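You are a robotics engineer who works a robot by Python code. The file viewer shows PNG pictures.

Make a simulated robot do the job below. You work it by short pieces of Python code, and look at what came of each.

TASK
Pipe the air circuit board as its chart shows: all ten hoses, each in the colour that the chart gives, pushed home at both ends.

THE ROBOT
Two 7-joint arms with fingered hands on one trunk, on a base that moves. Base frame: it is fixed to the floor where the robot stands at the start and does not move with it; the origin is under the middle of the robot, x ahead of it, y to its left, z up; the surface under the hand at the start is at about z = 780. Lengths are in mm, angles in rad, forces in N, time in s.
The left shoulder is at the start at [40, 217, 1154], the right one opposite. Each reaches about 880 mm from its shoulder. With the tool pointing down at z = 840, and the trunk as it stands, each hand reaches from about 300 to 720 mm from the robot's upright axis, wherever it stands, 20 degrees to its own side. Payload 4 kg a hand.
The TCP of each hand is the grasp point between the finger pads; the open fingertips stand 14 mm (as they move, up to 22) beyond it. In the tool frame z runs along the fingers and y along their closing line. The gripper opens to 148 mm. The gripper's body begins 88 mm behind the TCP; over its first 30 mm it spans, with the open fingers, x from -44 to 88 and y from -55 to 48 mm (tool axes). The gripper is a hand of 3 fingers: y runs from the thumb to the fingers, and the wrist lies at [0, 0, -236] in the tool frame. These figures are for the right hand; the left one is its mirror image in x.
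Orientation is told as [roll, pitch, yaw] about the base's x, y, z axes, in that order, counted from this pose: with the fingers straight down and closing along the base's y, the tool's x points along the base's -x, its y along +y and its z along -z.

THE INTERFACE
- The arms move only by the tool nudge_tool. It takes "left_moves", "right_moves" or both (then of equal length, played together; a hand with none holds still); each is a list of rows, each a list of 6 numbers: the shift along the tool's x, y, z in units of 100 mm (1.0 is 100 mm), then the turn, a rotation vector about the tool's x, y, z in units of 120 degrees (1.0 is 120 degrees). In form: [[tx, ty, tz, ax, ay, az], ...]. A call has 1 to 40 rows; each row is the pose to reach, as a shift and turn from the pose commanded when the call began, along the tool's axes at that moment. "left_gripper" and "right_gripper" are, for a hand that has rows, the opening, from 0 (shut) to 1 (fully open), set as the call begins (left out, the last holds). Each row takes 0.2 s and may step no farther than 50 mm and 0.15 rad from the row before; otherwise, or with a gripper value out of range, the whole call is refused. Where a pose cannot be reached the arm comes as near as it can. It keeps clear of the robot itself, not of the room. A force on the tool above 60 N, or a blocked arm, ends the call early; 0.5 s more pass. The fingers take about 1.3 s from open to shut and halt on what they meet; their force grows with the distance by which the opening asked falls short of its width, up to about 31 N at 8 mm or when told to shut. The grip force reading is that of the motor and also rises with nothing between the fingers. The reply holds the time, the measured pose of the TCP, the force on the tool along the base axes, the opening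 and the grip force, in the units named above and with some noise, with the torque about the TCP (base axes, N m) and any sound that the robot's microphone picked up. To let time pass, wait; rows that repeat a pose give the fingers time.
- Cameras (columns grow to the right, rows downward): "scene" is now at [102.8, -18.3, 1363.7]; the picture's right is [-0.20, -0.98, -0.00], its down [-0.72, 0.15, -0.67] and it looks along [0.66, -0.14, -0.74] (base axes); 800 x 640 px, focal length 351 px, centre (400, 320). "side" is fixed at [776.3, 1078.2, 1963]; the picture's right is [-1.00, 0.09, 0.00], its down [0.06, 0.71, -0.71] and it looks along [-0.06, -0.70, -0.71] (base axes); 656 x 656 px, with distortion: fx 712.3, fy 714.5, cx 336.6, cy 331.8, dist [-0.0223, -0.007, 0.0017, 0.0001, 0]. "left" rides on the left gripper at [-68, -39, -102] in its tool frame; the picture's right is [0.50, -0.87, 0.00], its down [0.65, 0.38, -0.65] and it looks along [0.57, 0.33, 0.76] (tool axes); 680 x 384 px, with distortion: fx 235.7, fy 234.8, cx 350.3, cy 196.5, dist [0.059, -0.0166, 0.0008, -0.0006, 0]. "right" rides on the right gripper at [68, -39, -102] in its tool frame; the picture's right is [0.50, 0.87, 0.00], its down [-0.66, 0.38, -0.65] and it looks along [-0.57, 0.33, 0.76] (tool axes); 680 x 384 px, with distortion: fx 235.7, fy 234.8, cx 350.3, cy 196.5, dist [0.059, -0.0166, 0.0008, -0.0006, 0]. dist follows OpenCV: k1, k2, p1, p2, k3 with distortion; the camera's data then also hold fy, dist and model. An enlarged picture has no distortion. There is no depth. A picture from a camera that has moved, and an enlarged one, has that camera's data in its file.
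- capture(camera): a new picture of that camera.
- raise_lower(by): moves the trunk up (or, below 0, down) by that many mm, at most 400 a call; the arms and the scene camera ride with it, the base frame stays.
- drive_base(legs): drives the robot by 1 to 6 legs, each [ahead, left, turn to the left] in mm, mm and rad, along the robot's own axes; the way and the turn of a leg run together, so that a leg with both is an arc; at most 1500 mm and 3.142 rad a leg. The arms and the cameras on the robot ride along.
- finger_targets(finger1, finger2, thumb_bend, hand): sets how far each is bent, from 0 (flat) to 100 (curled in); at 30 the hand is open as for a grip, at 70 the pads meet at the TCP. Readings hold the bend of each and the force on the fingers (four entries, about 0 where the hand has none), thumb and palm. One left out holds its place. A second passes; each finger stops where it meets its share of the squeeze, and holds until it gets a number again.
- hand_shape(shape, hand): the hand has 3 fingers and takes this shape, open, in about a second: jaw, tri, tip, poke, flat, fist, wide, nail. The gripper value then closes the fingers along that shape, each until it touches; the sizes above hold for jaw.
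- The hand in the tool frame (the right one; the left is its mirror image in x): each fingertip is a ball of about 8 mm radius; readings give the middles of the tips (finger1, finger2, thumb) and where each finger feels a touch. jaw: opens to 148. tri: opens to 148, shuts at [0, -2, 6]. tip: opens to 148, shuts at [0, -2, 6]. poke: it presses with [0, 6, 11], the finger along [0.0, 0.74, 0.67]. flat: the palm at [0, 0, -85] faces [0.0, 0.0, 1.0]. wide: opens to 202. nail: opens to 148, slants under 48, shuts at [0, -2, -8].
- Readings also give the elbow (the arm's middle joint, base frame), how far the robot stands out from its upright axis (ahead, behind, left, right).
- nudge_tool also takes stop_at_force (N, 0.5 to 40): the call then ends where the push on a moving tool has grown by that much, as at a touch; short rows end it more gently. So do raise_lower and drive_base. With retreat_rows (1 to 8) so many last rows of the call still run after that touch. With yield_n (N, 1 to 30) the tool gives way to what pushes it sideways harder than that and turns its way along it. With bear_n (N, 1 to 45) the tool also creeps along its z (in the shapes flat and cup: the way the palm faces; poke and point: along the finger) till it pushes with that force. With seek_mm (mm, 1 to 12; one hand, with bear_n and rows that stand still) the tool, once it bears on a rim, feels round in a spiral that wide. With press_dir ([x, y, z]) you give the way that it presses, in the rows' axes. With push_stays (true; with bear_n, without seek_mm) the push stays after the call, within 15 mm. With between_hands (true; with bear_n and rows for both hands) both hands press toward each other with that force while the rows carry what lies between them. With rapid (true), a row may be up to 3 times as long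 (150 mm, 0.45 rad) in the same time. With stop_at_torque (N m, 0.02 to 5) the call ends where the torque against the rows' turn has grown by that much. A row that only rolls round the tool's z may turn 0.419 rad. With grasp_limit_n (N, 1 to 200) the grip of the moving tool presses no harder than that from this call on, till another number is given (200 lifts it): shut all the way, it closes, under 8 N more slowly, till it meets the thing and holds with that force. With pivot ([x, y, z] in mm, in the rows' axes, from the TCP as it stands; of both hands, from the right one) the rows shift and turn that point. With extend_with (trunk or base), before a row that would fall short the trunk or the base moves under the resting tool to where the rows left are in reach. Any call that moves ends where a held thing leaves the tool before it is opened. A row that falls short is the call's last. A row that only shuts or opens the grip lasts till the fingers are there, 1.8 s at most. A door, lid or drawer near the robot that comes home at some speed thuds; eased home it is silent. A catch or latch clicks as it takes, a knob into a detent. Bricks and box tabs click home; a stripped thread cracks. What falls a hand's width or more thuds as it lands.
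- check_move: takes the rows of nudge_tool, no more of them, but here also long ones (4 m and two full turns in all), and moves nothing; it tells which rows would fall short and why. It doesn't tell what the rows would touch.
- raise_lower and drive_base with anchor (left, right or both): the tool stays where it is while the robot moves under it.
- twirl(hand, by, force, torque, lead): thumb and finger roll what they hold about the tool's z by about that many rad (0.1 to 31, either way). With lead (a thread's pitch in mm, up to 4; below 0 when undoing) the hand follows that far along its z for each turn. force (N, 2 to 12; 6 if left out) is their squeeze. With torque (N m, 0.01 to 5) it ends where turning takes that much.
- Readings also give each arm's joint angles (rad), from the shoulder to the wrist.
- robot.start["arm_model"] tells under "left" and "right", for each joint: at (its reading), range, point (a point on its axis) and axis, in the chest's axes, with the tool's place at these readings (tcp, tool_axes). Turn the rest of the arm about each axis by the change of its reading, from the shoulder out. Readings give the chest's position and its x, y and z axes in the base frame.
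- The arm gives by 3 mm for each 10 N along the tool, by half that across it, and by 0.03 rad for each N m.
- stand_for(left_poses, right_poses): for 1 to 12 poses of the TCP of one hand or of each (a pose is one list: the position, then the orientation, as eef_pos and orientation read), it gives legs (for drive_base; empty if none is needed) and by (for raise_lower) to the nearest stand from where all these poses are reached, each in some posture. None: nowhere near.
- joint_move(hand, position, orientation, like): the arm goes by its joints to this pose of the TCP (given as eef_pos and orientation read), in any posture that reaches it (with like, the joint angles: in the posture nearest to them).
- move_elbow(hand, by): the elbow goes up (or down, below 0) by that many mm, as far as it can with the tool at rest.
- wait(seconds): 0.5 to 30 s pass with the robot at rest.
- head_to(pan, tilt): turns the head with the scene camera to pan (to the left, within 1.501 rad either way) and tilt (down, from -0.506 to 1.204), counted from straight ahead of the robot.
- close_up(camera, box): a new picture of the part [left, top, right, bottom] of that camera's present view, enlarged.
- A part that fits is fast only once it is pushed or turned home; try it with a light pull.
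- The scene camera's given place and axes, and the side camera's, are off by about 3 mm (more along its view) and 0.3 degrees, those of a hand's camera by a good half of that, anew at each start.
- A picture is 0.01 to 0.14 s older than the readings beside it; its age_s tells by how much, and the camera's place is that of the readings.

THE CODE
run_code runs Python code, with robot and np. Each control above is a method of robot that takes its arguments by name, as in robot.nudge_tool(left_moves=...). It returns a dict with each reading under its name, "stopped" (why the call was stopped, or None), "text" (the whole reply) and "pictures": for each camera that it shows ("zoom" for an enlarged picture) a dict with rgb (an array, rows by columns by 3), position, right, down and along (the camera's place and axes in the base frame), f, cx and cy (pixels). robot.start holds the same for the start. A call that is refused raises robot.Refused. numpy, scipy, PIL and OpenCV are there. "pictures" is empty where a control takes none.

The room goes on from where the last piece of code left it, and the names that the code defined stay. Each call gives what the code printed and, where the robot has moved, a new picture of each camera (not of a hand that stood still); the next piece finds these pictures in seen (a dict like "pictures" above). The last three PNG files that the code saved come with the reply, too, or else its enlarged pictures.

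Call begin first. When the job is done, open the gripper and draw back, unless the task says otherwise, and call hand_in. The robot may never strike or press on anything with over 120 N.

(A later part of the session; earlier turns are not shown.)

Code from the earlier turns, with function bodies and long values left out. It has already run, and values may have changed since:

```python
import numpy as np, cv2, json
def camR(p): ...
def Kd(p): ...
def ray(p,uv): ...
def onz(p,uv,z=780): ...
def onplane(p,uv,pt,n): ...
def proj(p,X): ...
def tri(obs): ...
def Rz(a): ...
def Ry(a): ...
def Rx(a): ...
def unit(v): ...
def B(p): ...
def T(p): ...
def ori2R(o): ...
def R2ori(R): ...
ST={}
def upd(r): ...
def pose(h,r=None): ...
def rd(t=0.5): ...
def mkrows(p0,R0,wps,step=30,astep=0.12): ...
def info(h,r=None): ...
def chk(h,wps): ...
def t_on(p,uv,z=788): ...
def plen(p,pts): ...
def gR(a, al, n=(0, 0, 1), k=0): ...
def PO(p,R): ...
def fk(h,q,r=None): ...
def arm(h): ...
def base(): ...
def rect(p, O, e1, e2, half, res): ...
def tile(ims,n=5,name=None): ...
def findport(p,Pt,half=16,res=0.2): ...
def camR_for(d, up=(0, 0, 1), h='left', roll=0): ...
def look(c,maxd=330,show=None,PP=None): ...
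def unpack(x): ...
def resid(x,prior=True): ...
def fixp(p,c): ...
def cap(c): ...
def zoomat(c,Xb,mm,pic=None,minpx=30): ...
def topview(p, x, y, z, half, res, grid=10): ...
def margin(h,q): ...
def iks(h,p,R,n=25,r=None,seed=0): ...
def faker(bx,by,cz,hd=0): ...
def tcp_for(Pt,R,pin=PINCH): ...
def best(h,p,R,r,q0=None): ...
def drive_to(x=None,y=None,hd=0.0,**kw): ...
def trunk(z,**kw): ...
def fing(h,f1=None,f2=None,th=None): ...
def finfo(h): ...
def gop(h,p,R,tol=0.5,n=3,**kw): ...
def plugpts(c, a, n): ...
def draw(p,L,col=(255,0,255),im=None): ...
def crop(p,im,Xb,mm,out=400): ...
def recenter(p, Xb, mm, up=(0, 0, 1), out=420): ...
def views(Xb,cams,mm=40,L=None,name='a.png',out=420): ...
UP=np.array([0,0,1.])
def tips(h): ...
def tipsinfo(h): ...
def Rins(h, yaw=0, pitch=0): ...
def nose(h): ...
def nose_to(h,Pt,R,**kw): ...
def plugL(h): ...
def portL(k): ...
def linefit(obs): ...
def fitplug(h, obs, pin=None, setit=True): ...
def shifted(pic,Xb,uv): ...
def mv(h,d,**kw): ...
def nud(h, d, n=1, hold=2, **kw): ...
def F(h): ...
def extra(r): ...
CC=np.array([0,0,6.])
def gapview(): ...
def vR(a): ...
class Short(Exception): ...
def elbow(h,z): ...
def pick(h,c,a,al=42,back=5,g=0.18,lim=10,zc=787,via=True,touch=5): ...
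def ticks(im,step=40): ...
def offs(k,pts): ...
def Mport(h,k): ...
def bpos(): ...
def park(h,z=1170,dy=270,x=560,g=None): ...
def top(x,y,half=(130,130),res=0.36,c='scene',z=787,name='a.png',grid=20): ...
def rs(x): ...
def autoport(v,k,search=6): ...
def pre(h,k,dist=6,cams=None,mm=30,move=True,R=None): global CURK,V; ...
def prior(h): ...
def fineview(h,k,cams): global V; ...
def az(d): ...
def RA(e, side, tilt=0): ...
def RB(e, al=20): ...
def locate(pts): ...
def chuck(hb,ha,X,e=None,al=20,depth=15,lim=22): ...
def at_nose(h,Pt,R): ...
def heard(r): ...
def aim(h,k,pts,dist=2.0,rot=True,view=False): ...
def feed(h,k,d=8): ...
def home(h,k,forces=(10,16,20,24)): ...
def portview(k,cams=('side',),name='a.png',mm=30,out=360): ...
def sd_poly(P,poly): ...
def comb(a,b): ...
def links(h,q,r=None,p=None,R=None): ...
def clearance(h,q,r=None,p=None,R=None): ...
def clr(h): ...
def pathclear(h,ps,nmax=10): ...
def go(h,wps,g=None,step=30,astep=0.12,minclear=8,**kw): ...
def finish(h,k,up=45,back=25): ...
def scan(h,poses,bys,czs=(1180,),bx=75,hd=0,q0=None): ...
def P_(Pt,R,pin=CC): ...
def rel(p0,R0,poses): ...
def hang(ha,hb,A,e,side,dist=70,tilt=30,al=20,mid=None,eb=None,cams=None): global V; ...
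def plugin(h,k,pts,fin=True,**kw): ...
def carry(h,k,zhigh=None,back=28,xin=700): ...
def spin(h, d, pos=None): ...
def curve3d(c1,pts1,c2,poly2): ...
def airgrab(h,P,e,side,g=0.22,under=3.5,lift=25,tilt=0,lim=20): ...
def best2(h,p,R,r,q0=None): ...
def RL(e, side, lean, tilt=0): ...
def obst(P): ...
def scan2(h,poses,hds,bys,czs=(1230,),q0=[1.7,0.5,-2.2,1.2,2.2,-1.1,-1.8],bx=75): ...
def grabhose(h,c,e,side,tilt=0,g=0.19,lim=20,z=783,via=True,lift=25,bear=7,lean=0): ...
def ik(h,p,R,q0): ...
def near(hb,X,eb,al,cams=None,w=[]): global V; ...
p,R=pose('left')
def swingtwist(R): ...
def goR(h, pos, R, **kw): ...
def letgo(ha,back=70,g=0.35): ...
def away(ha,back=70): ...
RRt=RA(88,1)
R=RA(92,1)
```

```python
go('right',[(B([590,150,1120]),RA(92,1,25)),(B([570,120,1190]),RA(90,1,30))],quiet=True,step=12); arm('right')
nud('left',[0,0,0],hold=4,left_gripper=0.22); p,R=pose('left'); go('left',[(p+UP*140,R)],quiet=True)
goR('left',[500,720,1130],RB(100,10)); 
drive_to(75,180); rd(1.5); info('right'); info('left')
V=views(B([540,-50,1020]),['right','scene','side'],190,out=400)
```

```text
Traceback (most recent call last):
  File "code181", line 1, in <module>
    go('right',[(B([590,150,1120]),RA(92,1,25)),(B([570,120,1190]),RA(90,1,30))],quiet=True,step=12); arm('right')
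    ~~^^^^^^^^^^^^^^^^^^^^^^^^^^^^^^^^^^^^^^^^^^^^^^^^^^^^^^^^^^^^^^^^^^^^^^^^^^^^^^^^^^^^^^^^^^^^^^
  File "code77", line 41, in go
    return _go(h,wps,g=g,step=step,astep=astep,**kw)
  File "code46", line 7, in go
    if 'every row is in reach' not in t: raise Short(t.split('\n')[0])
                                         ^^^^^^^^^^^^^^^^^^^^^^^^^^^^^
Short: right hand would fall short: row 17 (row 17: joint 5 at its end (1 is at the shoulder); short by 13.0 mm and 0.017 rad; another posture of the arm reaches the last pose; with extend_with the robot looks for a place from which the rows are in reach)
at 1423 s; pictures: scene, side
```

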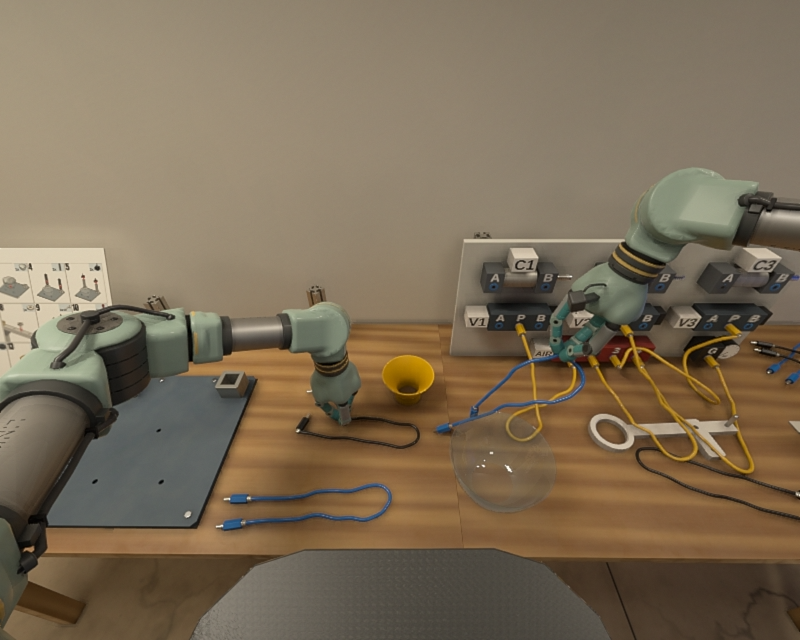

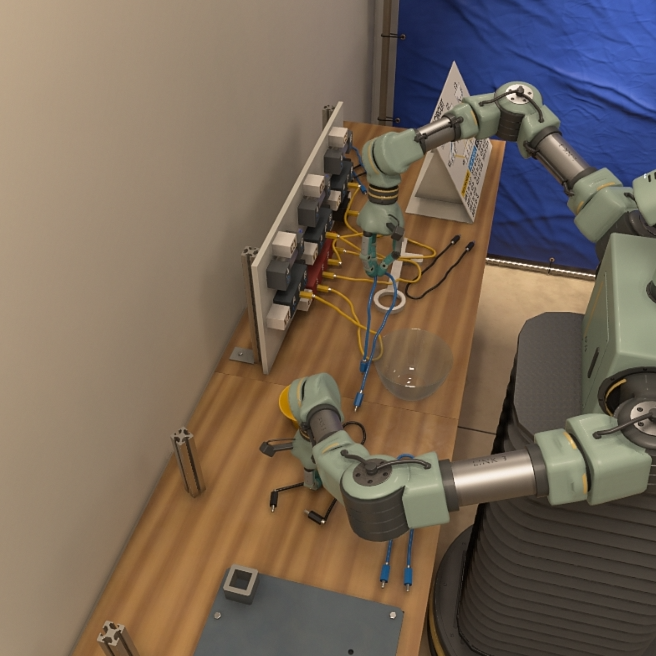

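```python
nud('left',[0,0,0],hold=4,left_gripper=0.22); p,R=pose('left'); go('left',[(p+UP*140,R)],quiet=True)
goR('left',[520,720,1080],RB(100,15))
go('right',[(B([595,200,1080]),RA(92,1,22)),(B([590,200,1140]),RA(88,1,30))],quiet=True,step=12); arm('right')
trunk(ST['r']['chest position'][2]+70)
p,R=pose('right'); go('right',[(B([560,200,T(p)[2]]),R)],quiet=True,step=8)
drive_to(75,130); rd(1.5); info('right'); info('left')
V=views(B([540,-20,1020]),['right','scene','side'],190,out=400)
```

```text
right q [2.128, 0.876, -1.951, 1.574, 2.786, -1.55, 1.098] elbow [ 345.  -64. 1321.] wrist [ 581.   82. 1348.]
base [ 72.5 129.9] 0.016 chest z 1264.8
right T [ 559.2  -76.7 1211. ] z [ 0.01  0.5  -0.86] y [ 1.   -0.03 -0.  ] F [-0.4 -0.9 -0.8] w 0.0 gf 20.1 stop None
left T [ 519.4  444.1 1150.8] z [ 0.04 -0.25 -0.97] y [ 0.16 -0.95  0.25] F [0.6 0.2 0.2] w 32.6 gf 0.1 stop None
at 1445 s; pictures: scene, right, left, side, a.png
```

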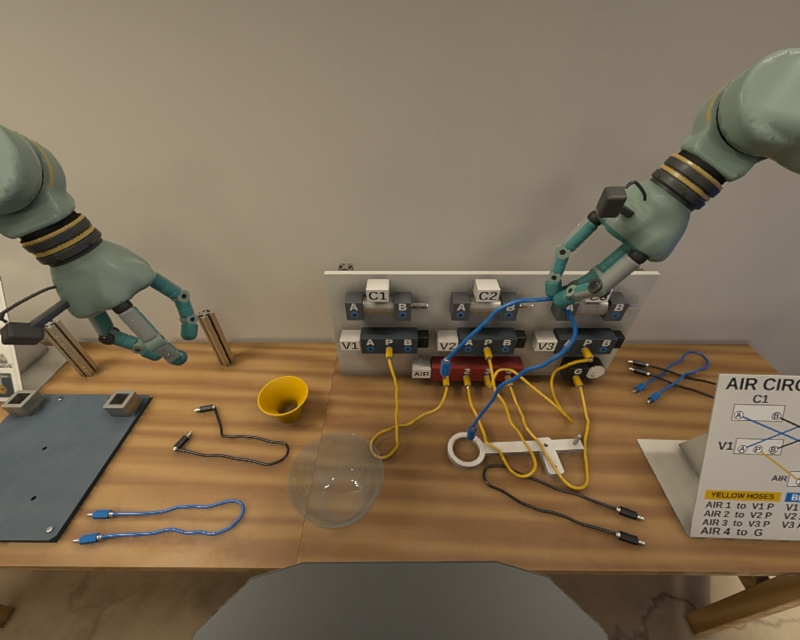

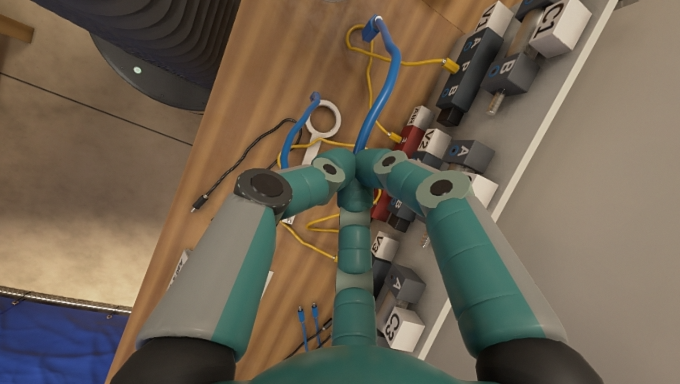

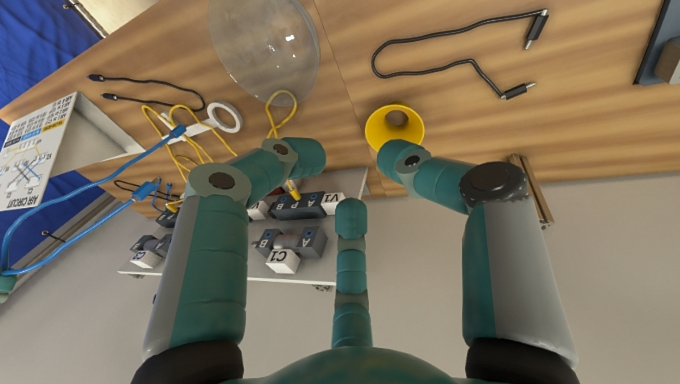

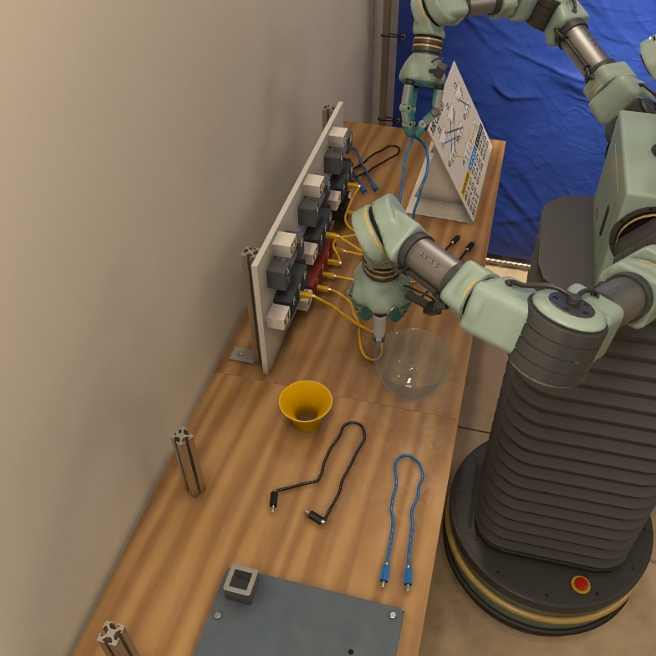

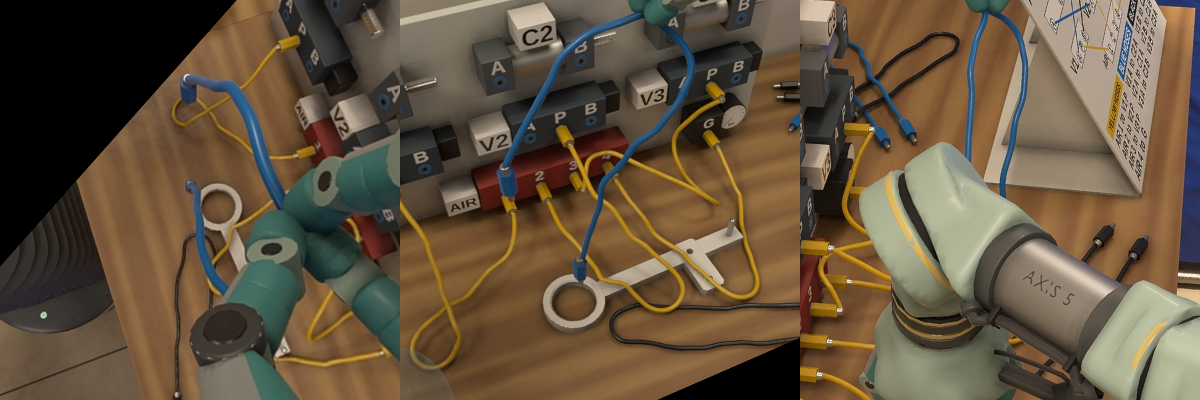

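```python
X=locate({'right':[((187,78),0)],'scene':[((107,171),0)]})
X2=locate({'right':[((190,184),0)],'scene':[((181,260),0)]})
near('left',X,96,25,cams=['left','scene','right']); clr('left')
```

```text
ferrule top [ 557.8    63.61 1082.62] res 3.9
ferrule top [536.17   9.44 945.05] res 5.2
left q [1.977, 0.445, -1.981, 1.862, 2.229, -0.977, 0.026] elbow [ 430.  487. 1387.] wrist [ 534.  239. 1311.]
left clear {}
at 1454 s; pictures: scene, left, side, a.png
```

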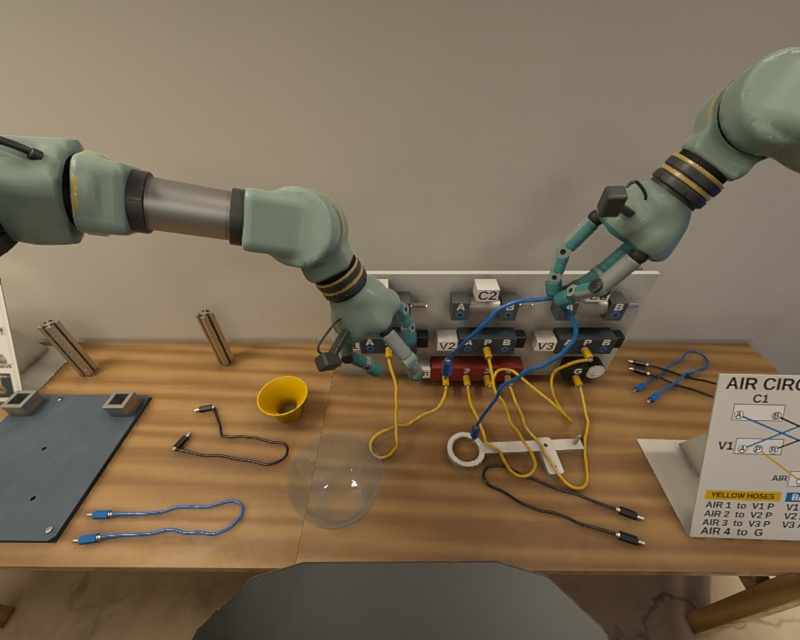

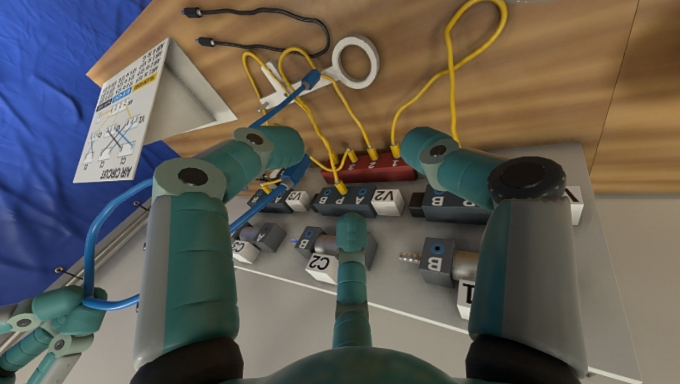

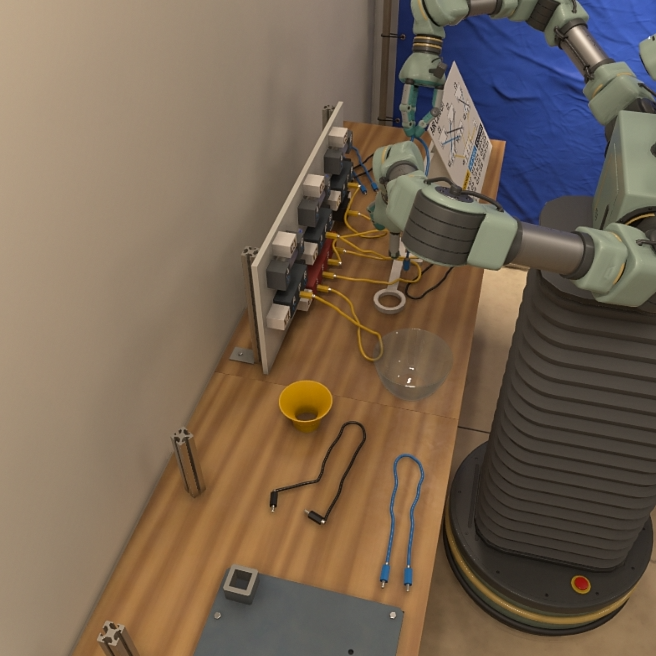

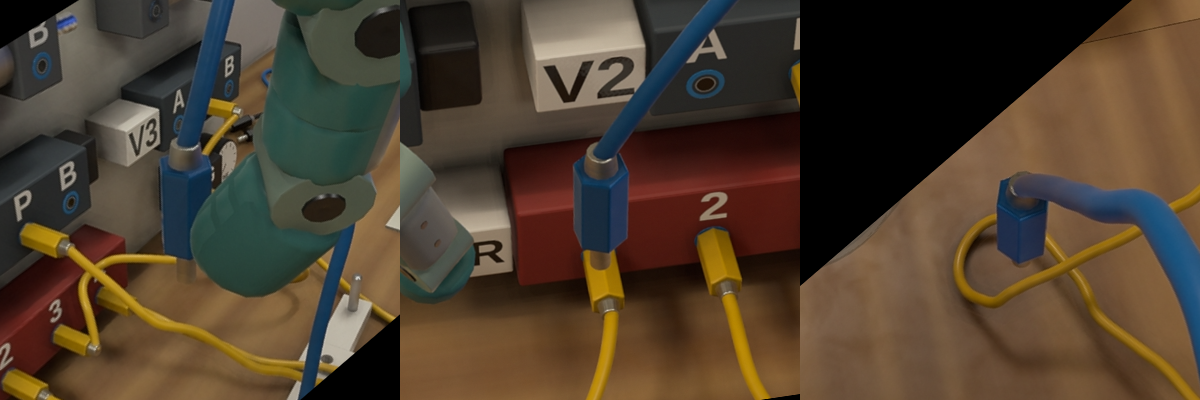

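```python
X=locate({'left':[((185,143),0),((186,279),45.5)],'scene':[((201,151),0),((200,265),45.5)],'right':[((220,182),0)]})
chuck('left','right',X,e=94,al=25,depth=18,lim=20); rd(0.5)
V=views(B(nose('left')+[0,0,20]),['left','scene','right'],40,out=400)
```

```text
ferrule top [ 563.03   61.85 1081.48] res 1.4
hose azimuth 94 dist 140.0 dz -130.0
left bend [68.0, 68.0, 67.0] tips [[-10.4, 6.7, 5.1], [11.7, 5.0, 5.6], [-1.0, -10.7, 5.4]] ff [18.2, 17.5, 0.0, 0.0, 16.2, 0.0] gf 19.9 [('left_touch', [[-6.6, 3.8, 4.8], [6.6, 2.1, 4.2], [-0.2, -6.6, 6.8]])]
at 1463 s; pictures: scene, left, side, a.png
```

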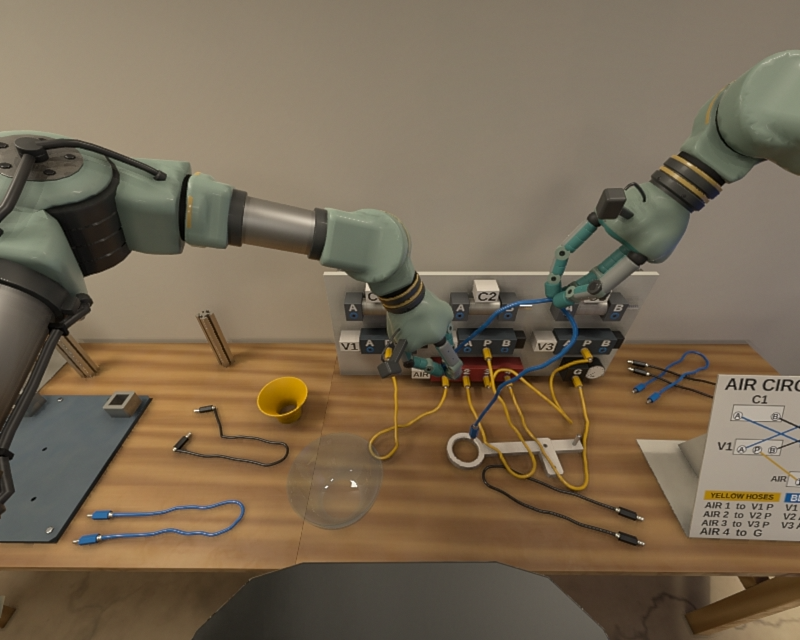

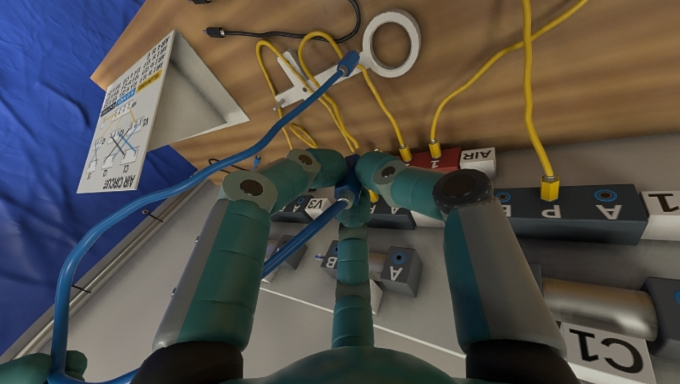

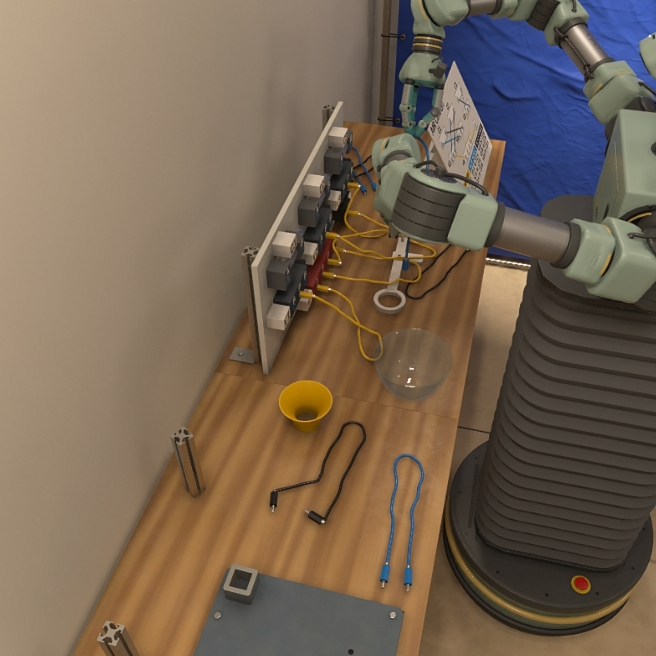

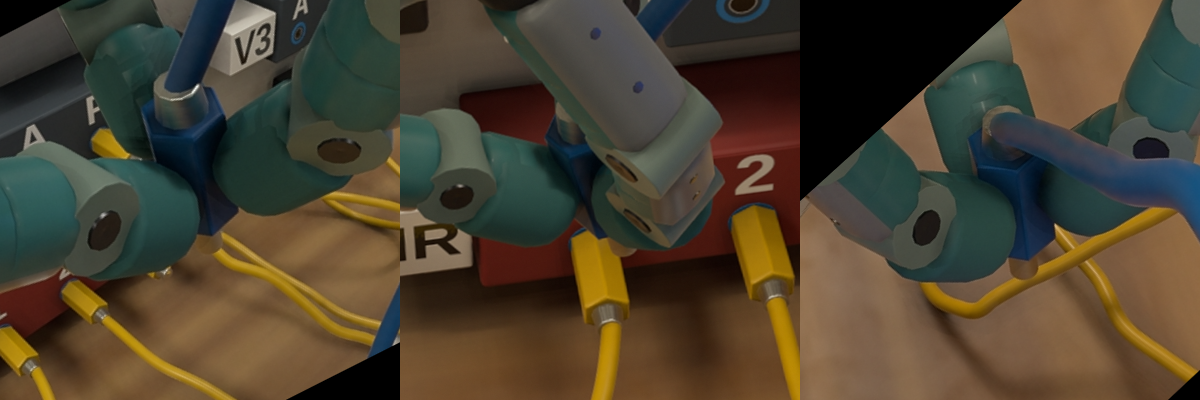

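```python
H=fitplug('left',[(V['left'],(178,85),46),(V['left'],(208,250),0.4),(V['scene'],(224,252),0.4),(V['right'],(202,122),46),(V['right'],(224,274),0.4)])
print('slant',np.degrees(np.arccos(H['ax'][2])))
def both(d,n=None,**kw):
    n=n or max(1,int(np.ceil(np.linalg.norm(d)/12))); a={}
    for h in ('left','right'):
        v=pose(h)[1].T@B(d)/100; a[h+'_moves']=[[float(x) for x in v*(i+1)/n]+[0,0,0] for i in range(n)]
    t=robot.check_move(**a)['text']
    if 'short' in t.split('\n')[0] or 'short' in t.split('\n')[1]: raise Short(t[:400])
    return upd(robot.nudge_tool(**a,**kw))
both([-75,60,-40]); trunk(ST['r']['chest position'][2]-72); rd(0.5); clr('left')
both([0,-30,-15])
nud('right',[0,0,0],hold=5,right_gripper=0.35); finfo('left'); away('right')
V=views(B([500,20,860]),['scene','side'],170,out=400)
```

```text
nose [ 2.33 -5.88 34.22] ax [-0.   -0.24  0.97] world [ 564.05   55.31 1034.11] [ 0.01 -0.2  -0.98] res 1.86
slant 13.608394135793265
left clear {}
left bend [68.0, 69.0, 67.0] tips [[-11.0, 5.3, 4.9], [10.7, 5.2, 4.9], [-1.0, -10.7, 5.4]] ff [18.3, 18.4, 0.1, 0.0, 17.5, 0.1] gf 20.2 [('left_touch', [[-5.8, 4.0, 4.3], [6.9, 3.0, 3.4], [0.5, -6.0, 5.4]])]
at 1474 s; pictures: scene, right, left, side, a.png
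```

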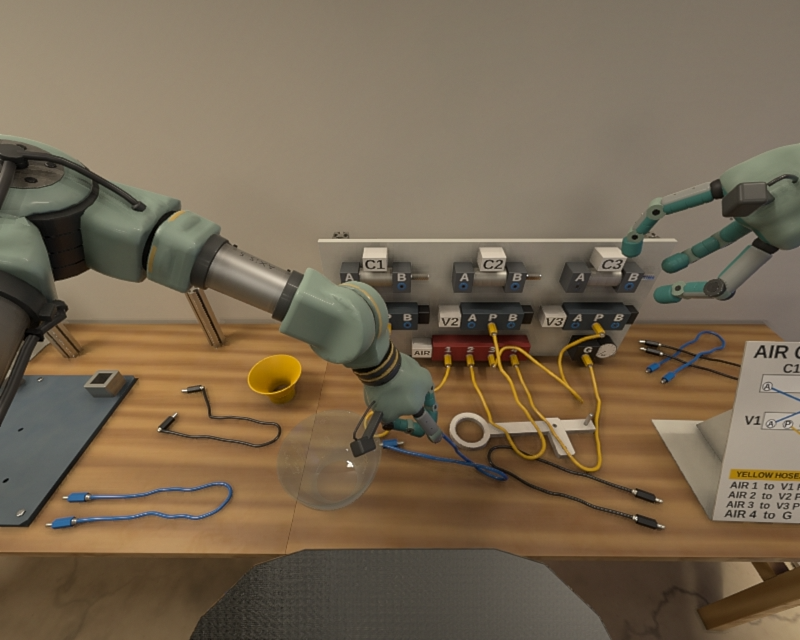

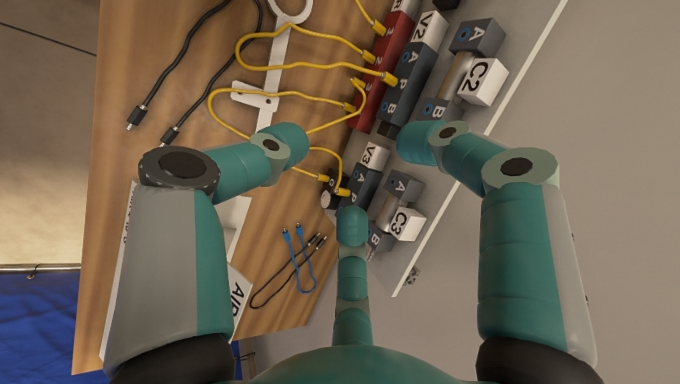

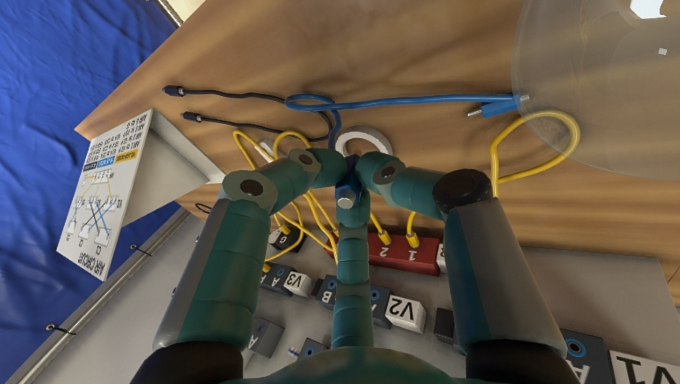

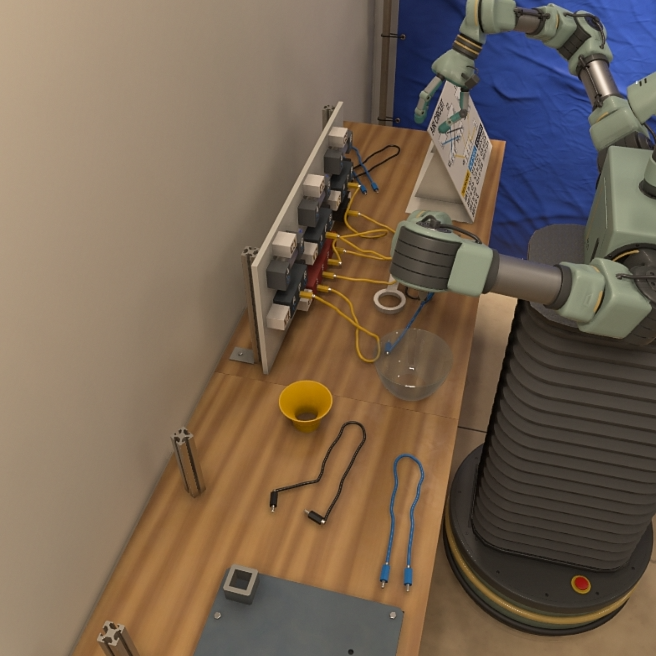

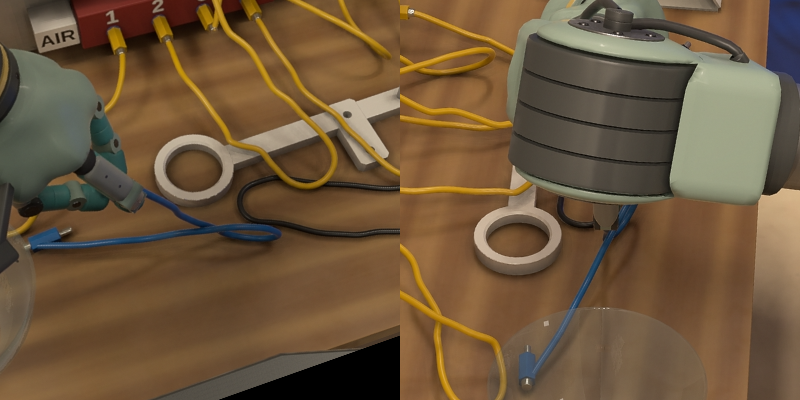

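```python
p,R=pose('left'); go('left',[(B([540,50,1000]),R)],quiet=True,step=12)
drive_to(75,-40,anchor='left')
carry('left','V2A'); pre('left','V2A',6)
```

```text
base [ 74.6 -35.7] -0.009 chest z 1191.1
left q [1.475, 0.173, -2.199, 1.852, 0.679, -2.005, -0.286] elbow [ 479.  218. 1138.] wrist [453.  -9. 978.]
left clear {}
left port shift [5. 9.] 0.64 left port [152. 187.] nose [171. 201.] crimp [389. 345.]
side port [ 69. 211.] nose [102. 217.] crimp [456. 277.]
at 1490 s; pictures: scene, right, left, side, a.png
```

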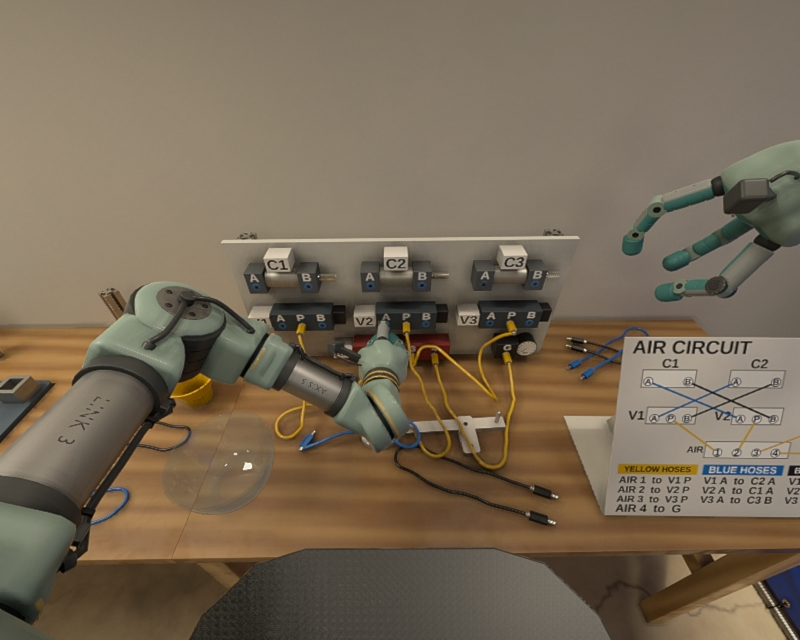

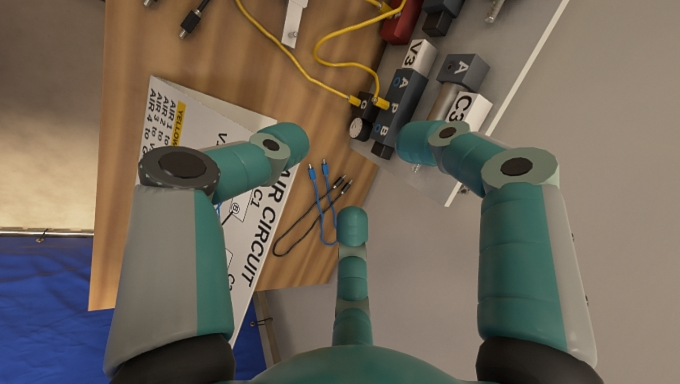

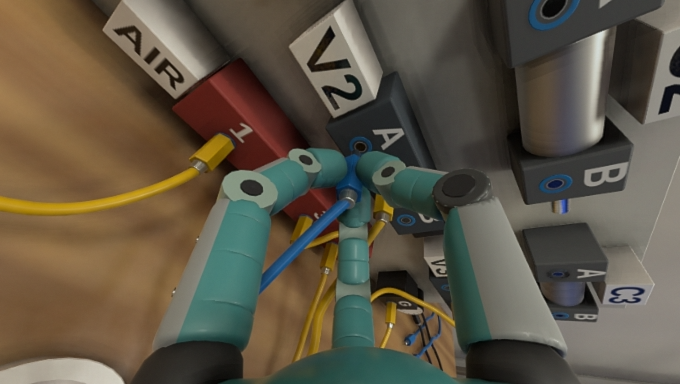

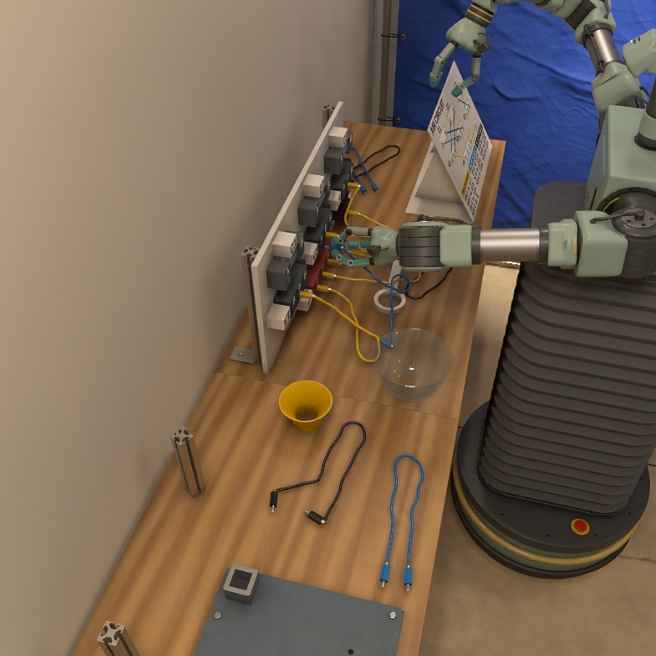

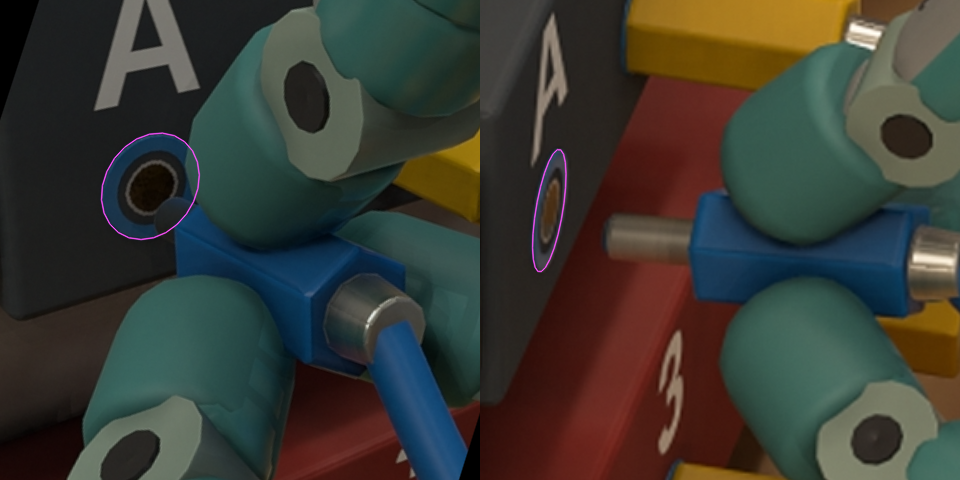

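```python
ok=plugin('left','V2A',{'left':[((170,213),0.4),((395,334),46)],'side':[((128,235),0.4),((215,243),12),((478,265),46)]})
portview('V2A',('side','left'));
```

```text
nose [-0.3  -5.14 30.64] ax [-0.01 -0.15  0.99] world [740.   -11.84 916.08] [ 1.    0.   -0.09] res 0.26
tool z [ 0.99 -0.02 -0.15]
left clear {}
feed [ 6.5  0.7 -0.3] F [-2.7  1.1 -0.2] None []
10 [5.2 0.  0.1] [-6.3  1.   0.3] [-0.03 -0.    0.02] None []
16 [ 9.9 -0.7  0.6] [-11.8   1.    0.9] [-0.01 -0.03  0.  ] None ['heard: snap']
snap True
pull [ 5.8 -1.9  0.1]
held True F after [ 0.6  1.1 -0.1]
at 1504 s; pictures: scene, left, side, a.png
```

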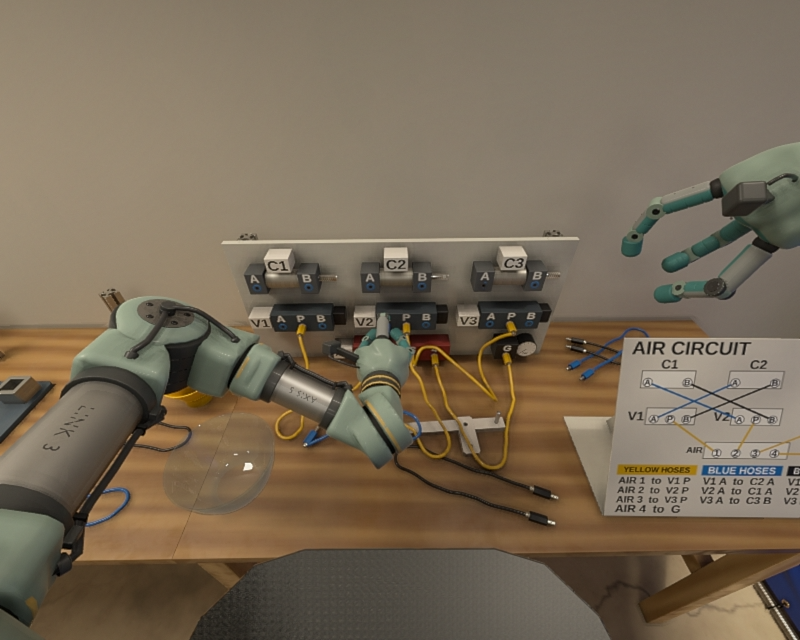

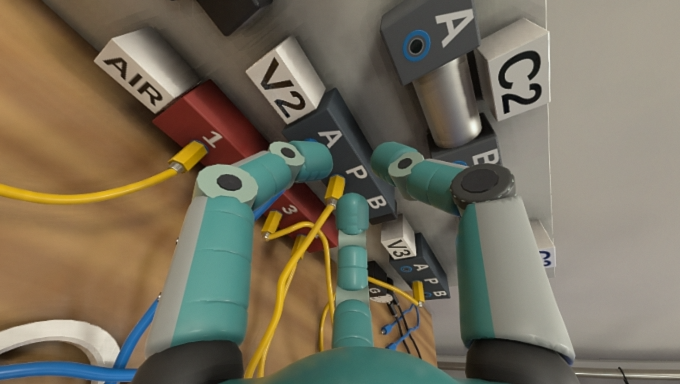

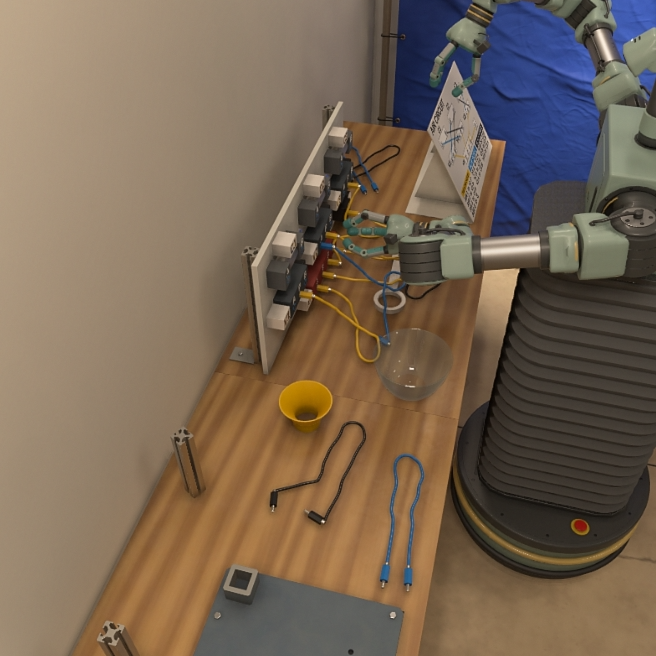

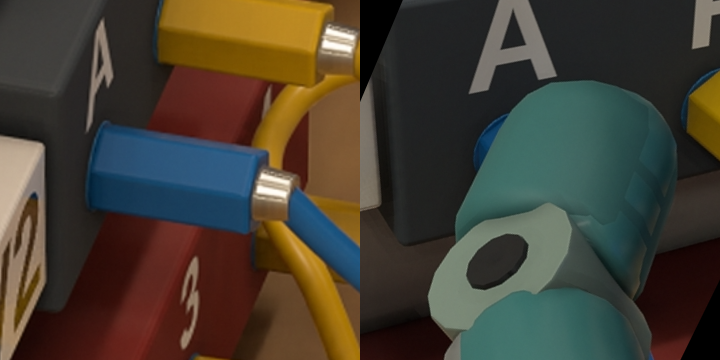

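```python
park('left',dy=300,z=1130,x=520)
drive_to(75,330)
R=RA(93,-1); goR('left',[455,595,960],R,g=0.19); go('left',[(tcp_for([450,590,890],R,CC),R)],quiet=True); arm('left'); clr('left')
top(440,610,(90,80),0.27,c='left',name='a.png');
```

```text
base [ 73.7 329.2] -0.009 chest z 1192.7
left q [1.515, 1.026, -1.735, 2.265, 1.929, -1.705, -1.304] elbow [ 334.  845. 1178.] wrist [ 446.  593. 1134.]
left clear {}
at 1514 s; pictures: scene, right, left, side, a.png
```

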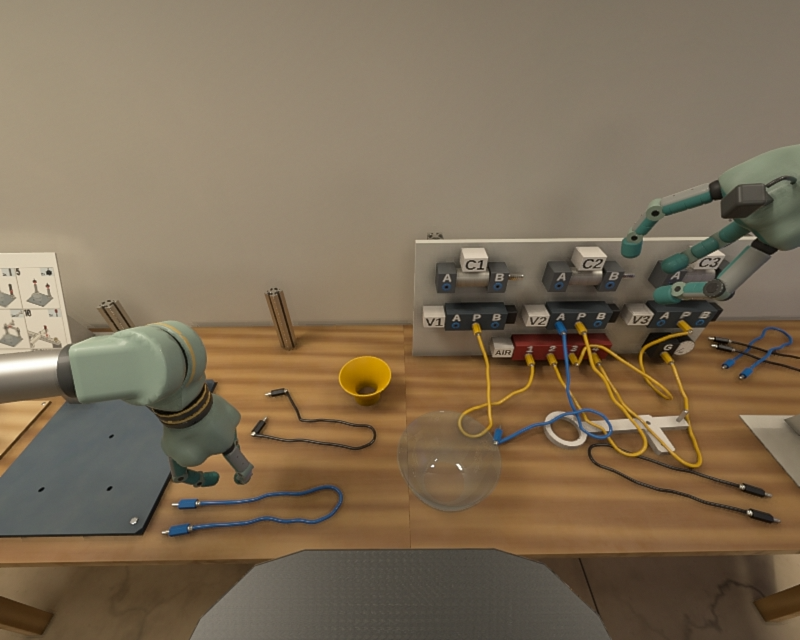

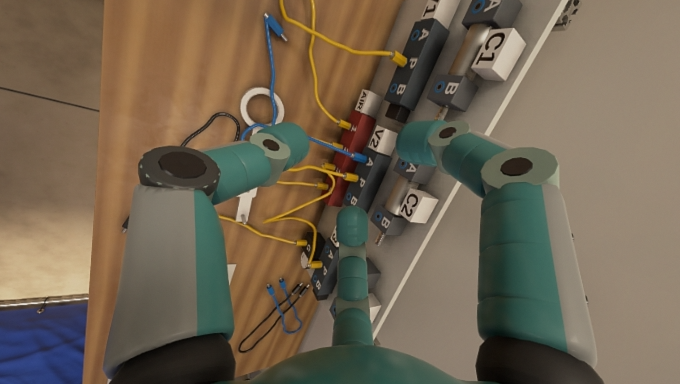

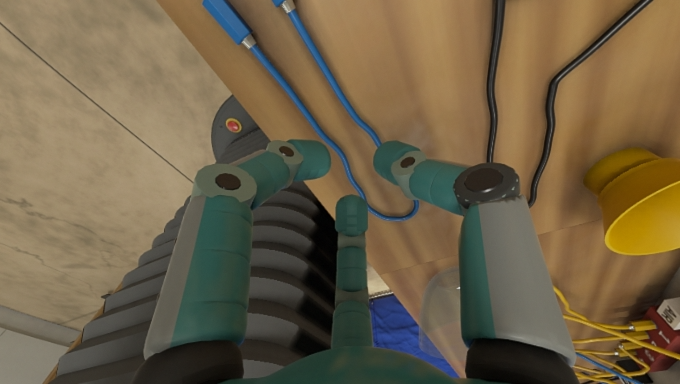

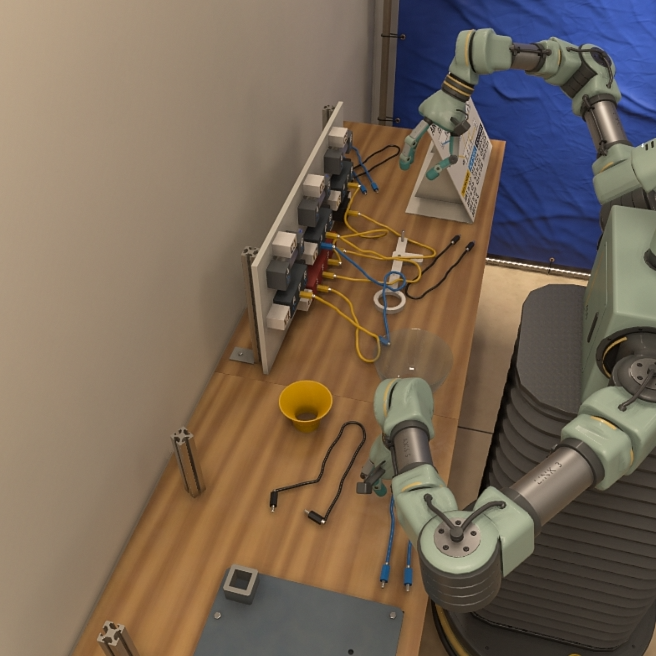

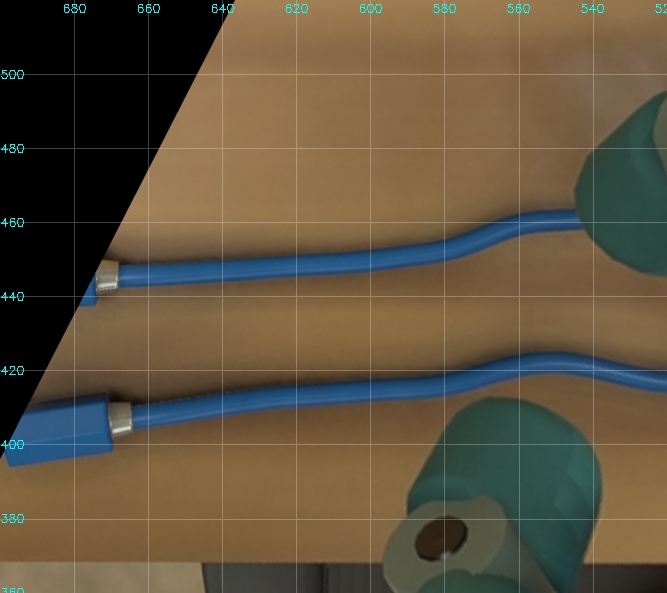

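```python
grabhose('left',(450,588),98,-1,via=False)
go('left',[(B([490,570,900]),RA(98,-1)),(B([540,540,1000]),RA(120,-1))],quiet=True,step=14)
goR('left',[560,470,1030],RA(-95,-1,30),step=14,astep=0.08); arm('left'); rd(1)
V=views(B([555,400,1020]),['left','scene','side'],110,out=400)
```

```text
left clear {}
down: tips [[436.9, 606.0, 789.1], [442.7, 568.7, 790.4], [472.9, 591.9, 789.9]] F [ 0.  -0.2  6.7] [6.2, 1.6, 0.1, 0.0, 0.4, 0.0]
shut z [791.1 789.5 789.5] [-0.7 -0.   8.1]
left clear {}
tips [[-5.0, 3.6, 5.2], [5.3, 3.5, 7.5], [-0.2, -5.2, 6.8]] w 0.3 None
left q [1.977, 0.792, -2.04, 1.798, 2.541, -1.148, 0.977] elbow [ 380.  788. 1291.] wrist [ 569.  589. 1236.]
at 1538 s; pictures: scene, left, side, a.png
```

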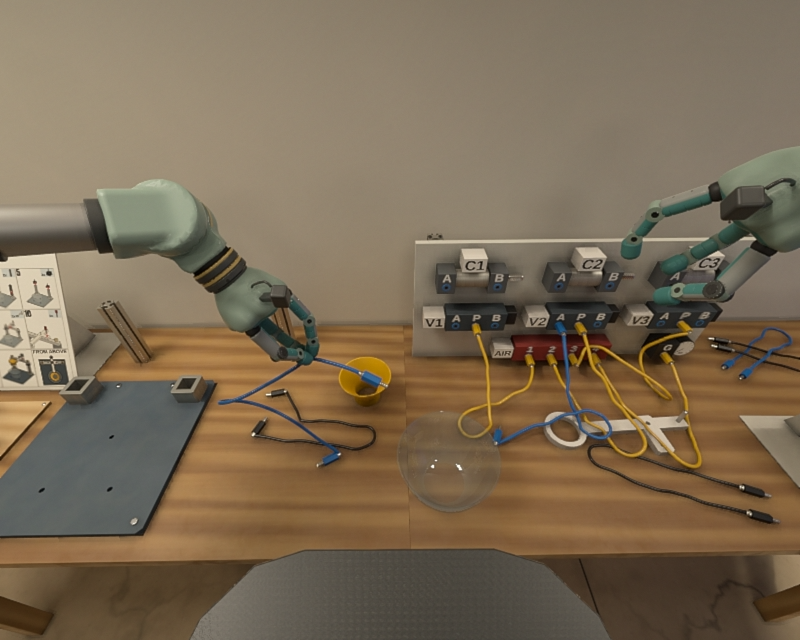

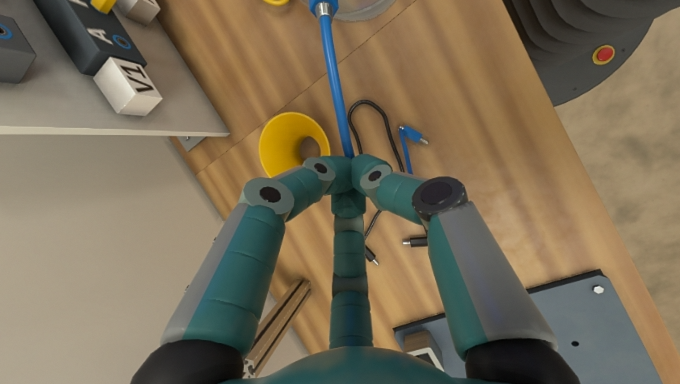

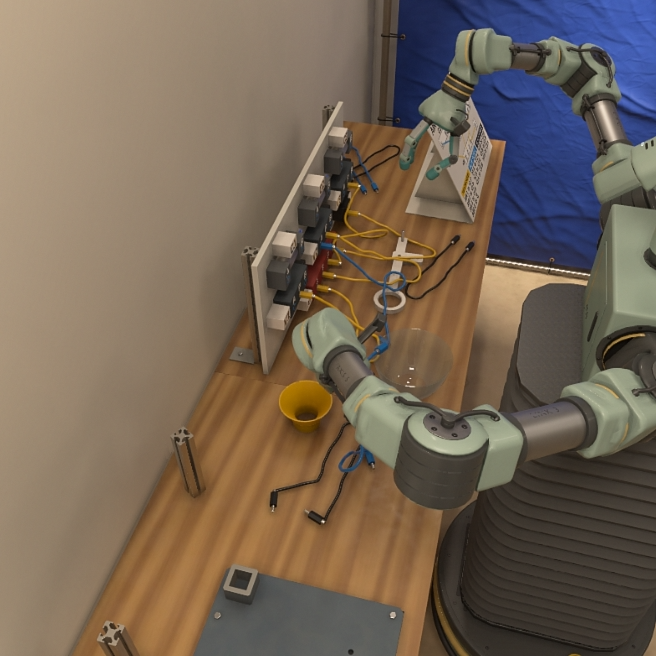

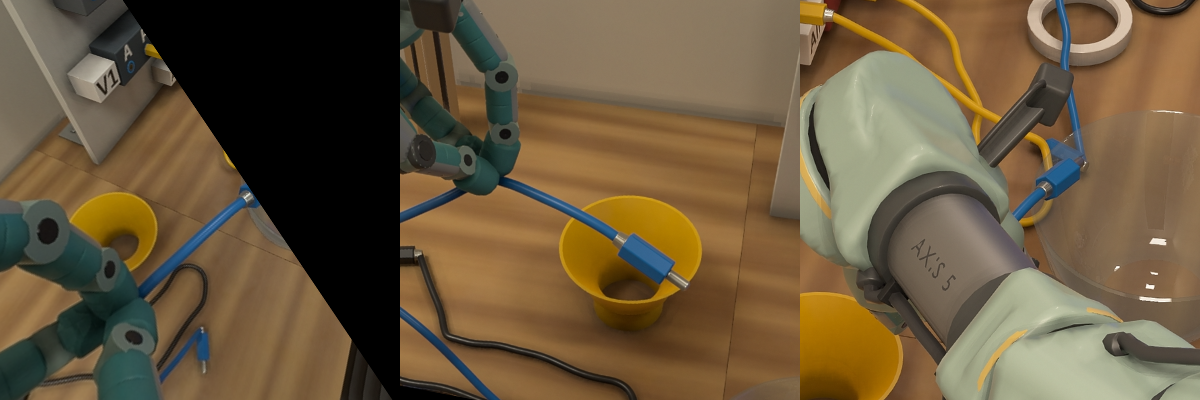

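```python
Fe,r1=tri([(V['left'],(244,200)),(V['scene'],(216,237)),(V['side'],(238,193))]); No,r2=tri([(V['scene'],(287,285)),(V['side'],(284,162))])
print(T(Fe),r1,T(No),r2,np.linalg.norm(No-Fe))
rd(3)
V=views((Fe+No)/2,['left','scene','side'],50,out=400)
```

```text
[ 534.57  386.96 1015.45] [1.1, 0.6, 1.6] [ 517.3   345.97 1003.72] [0.5, 0.5] 45.99990732740277
at 1541 s; pictures: scene, side, a.png
```

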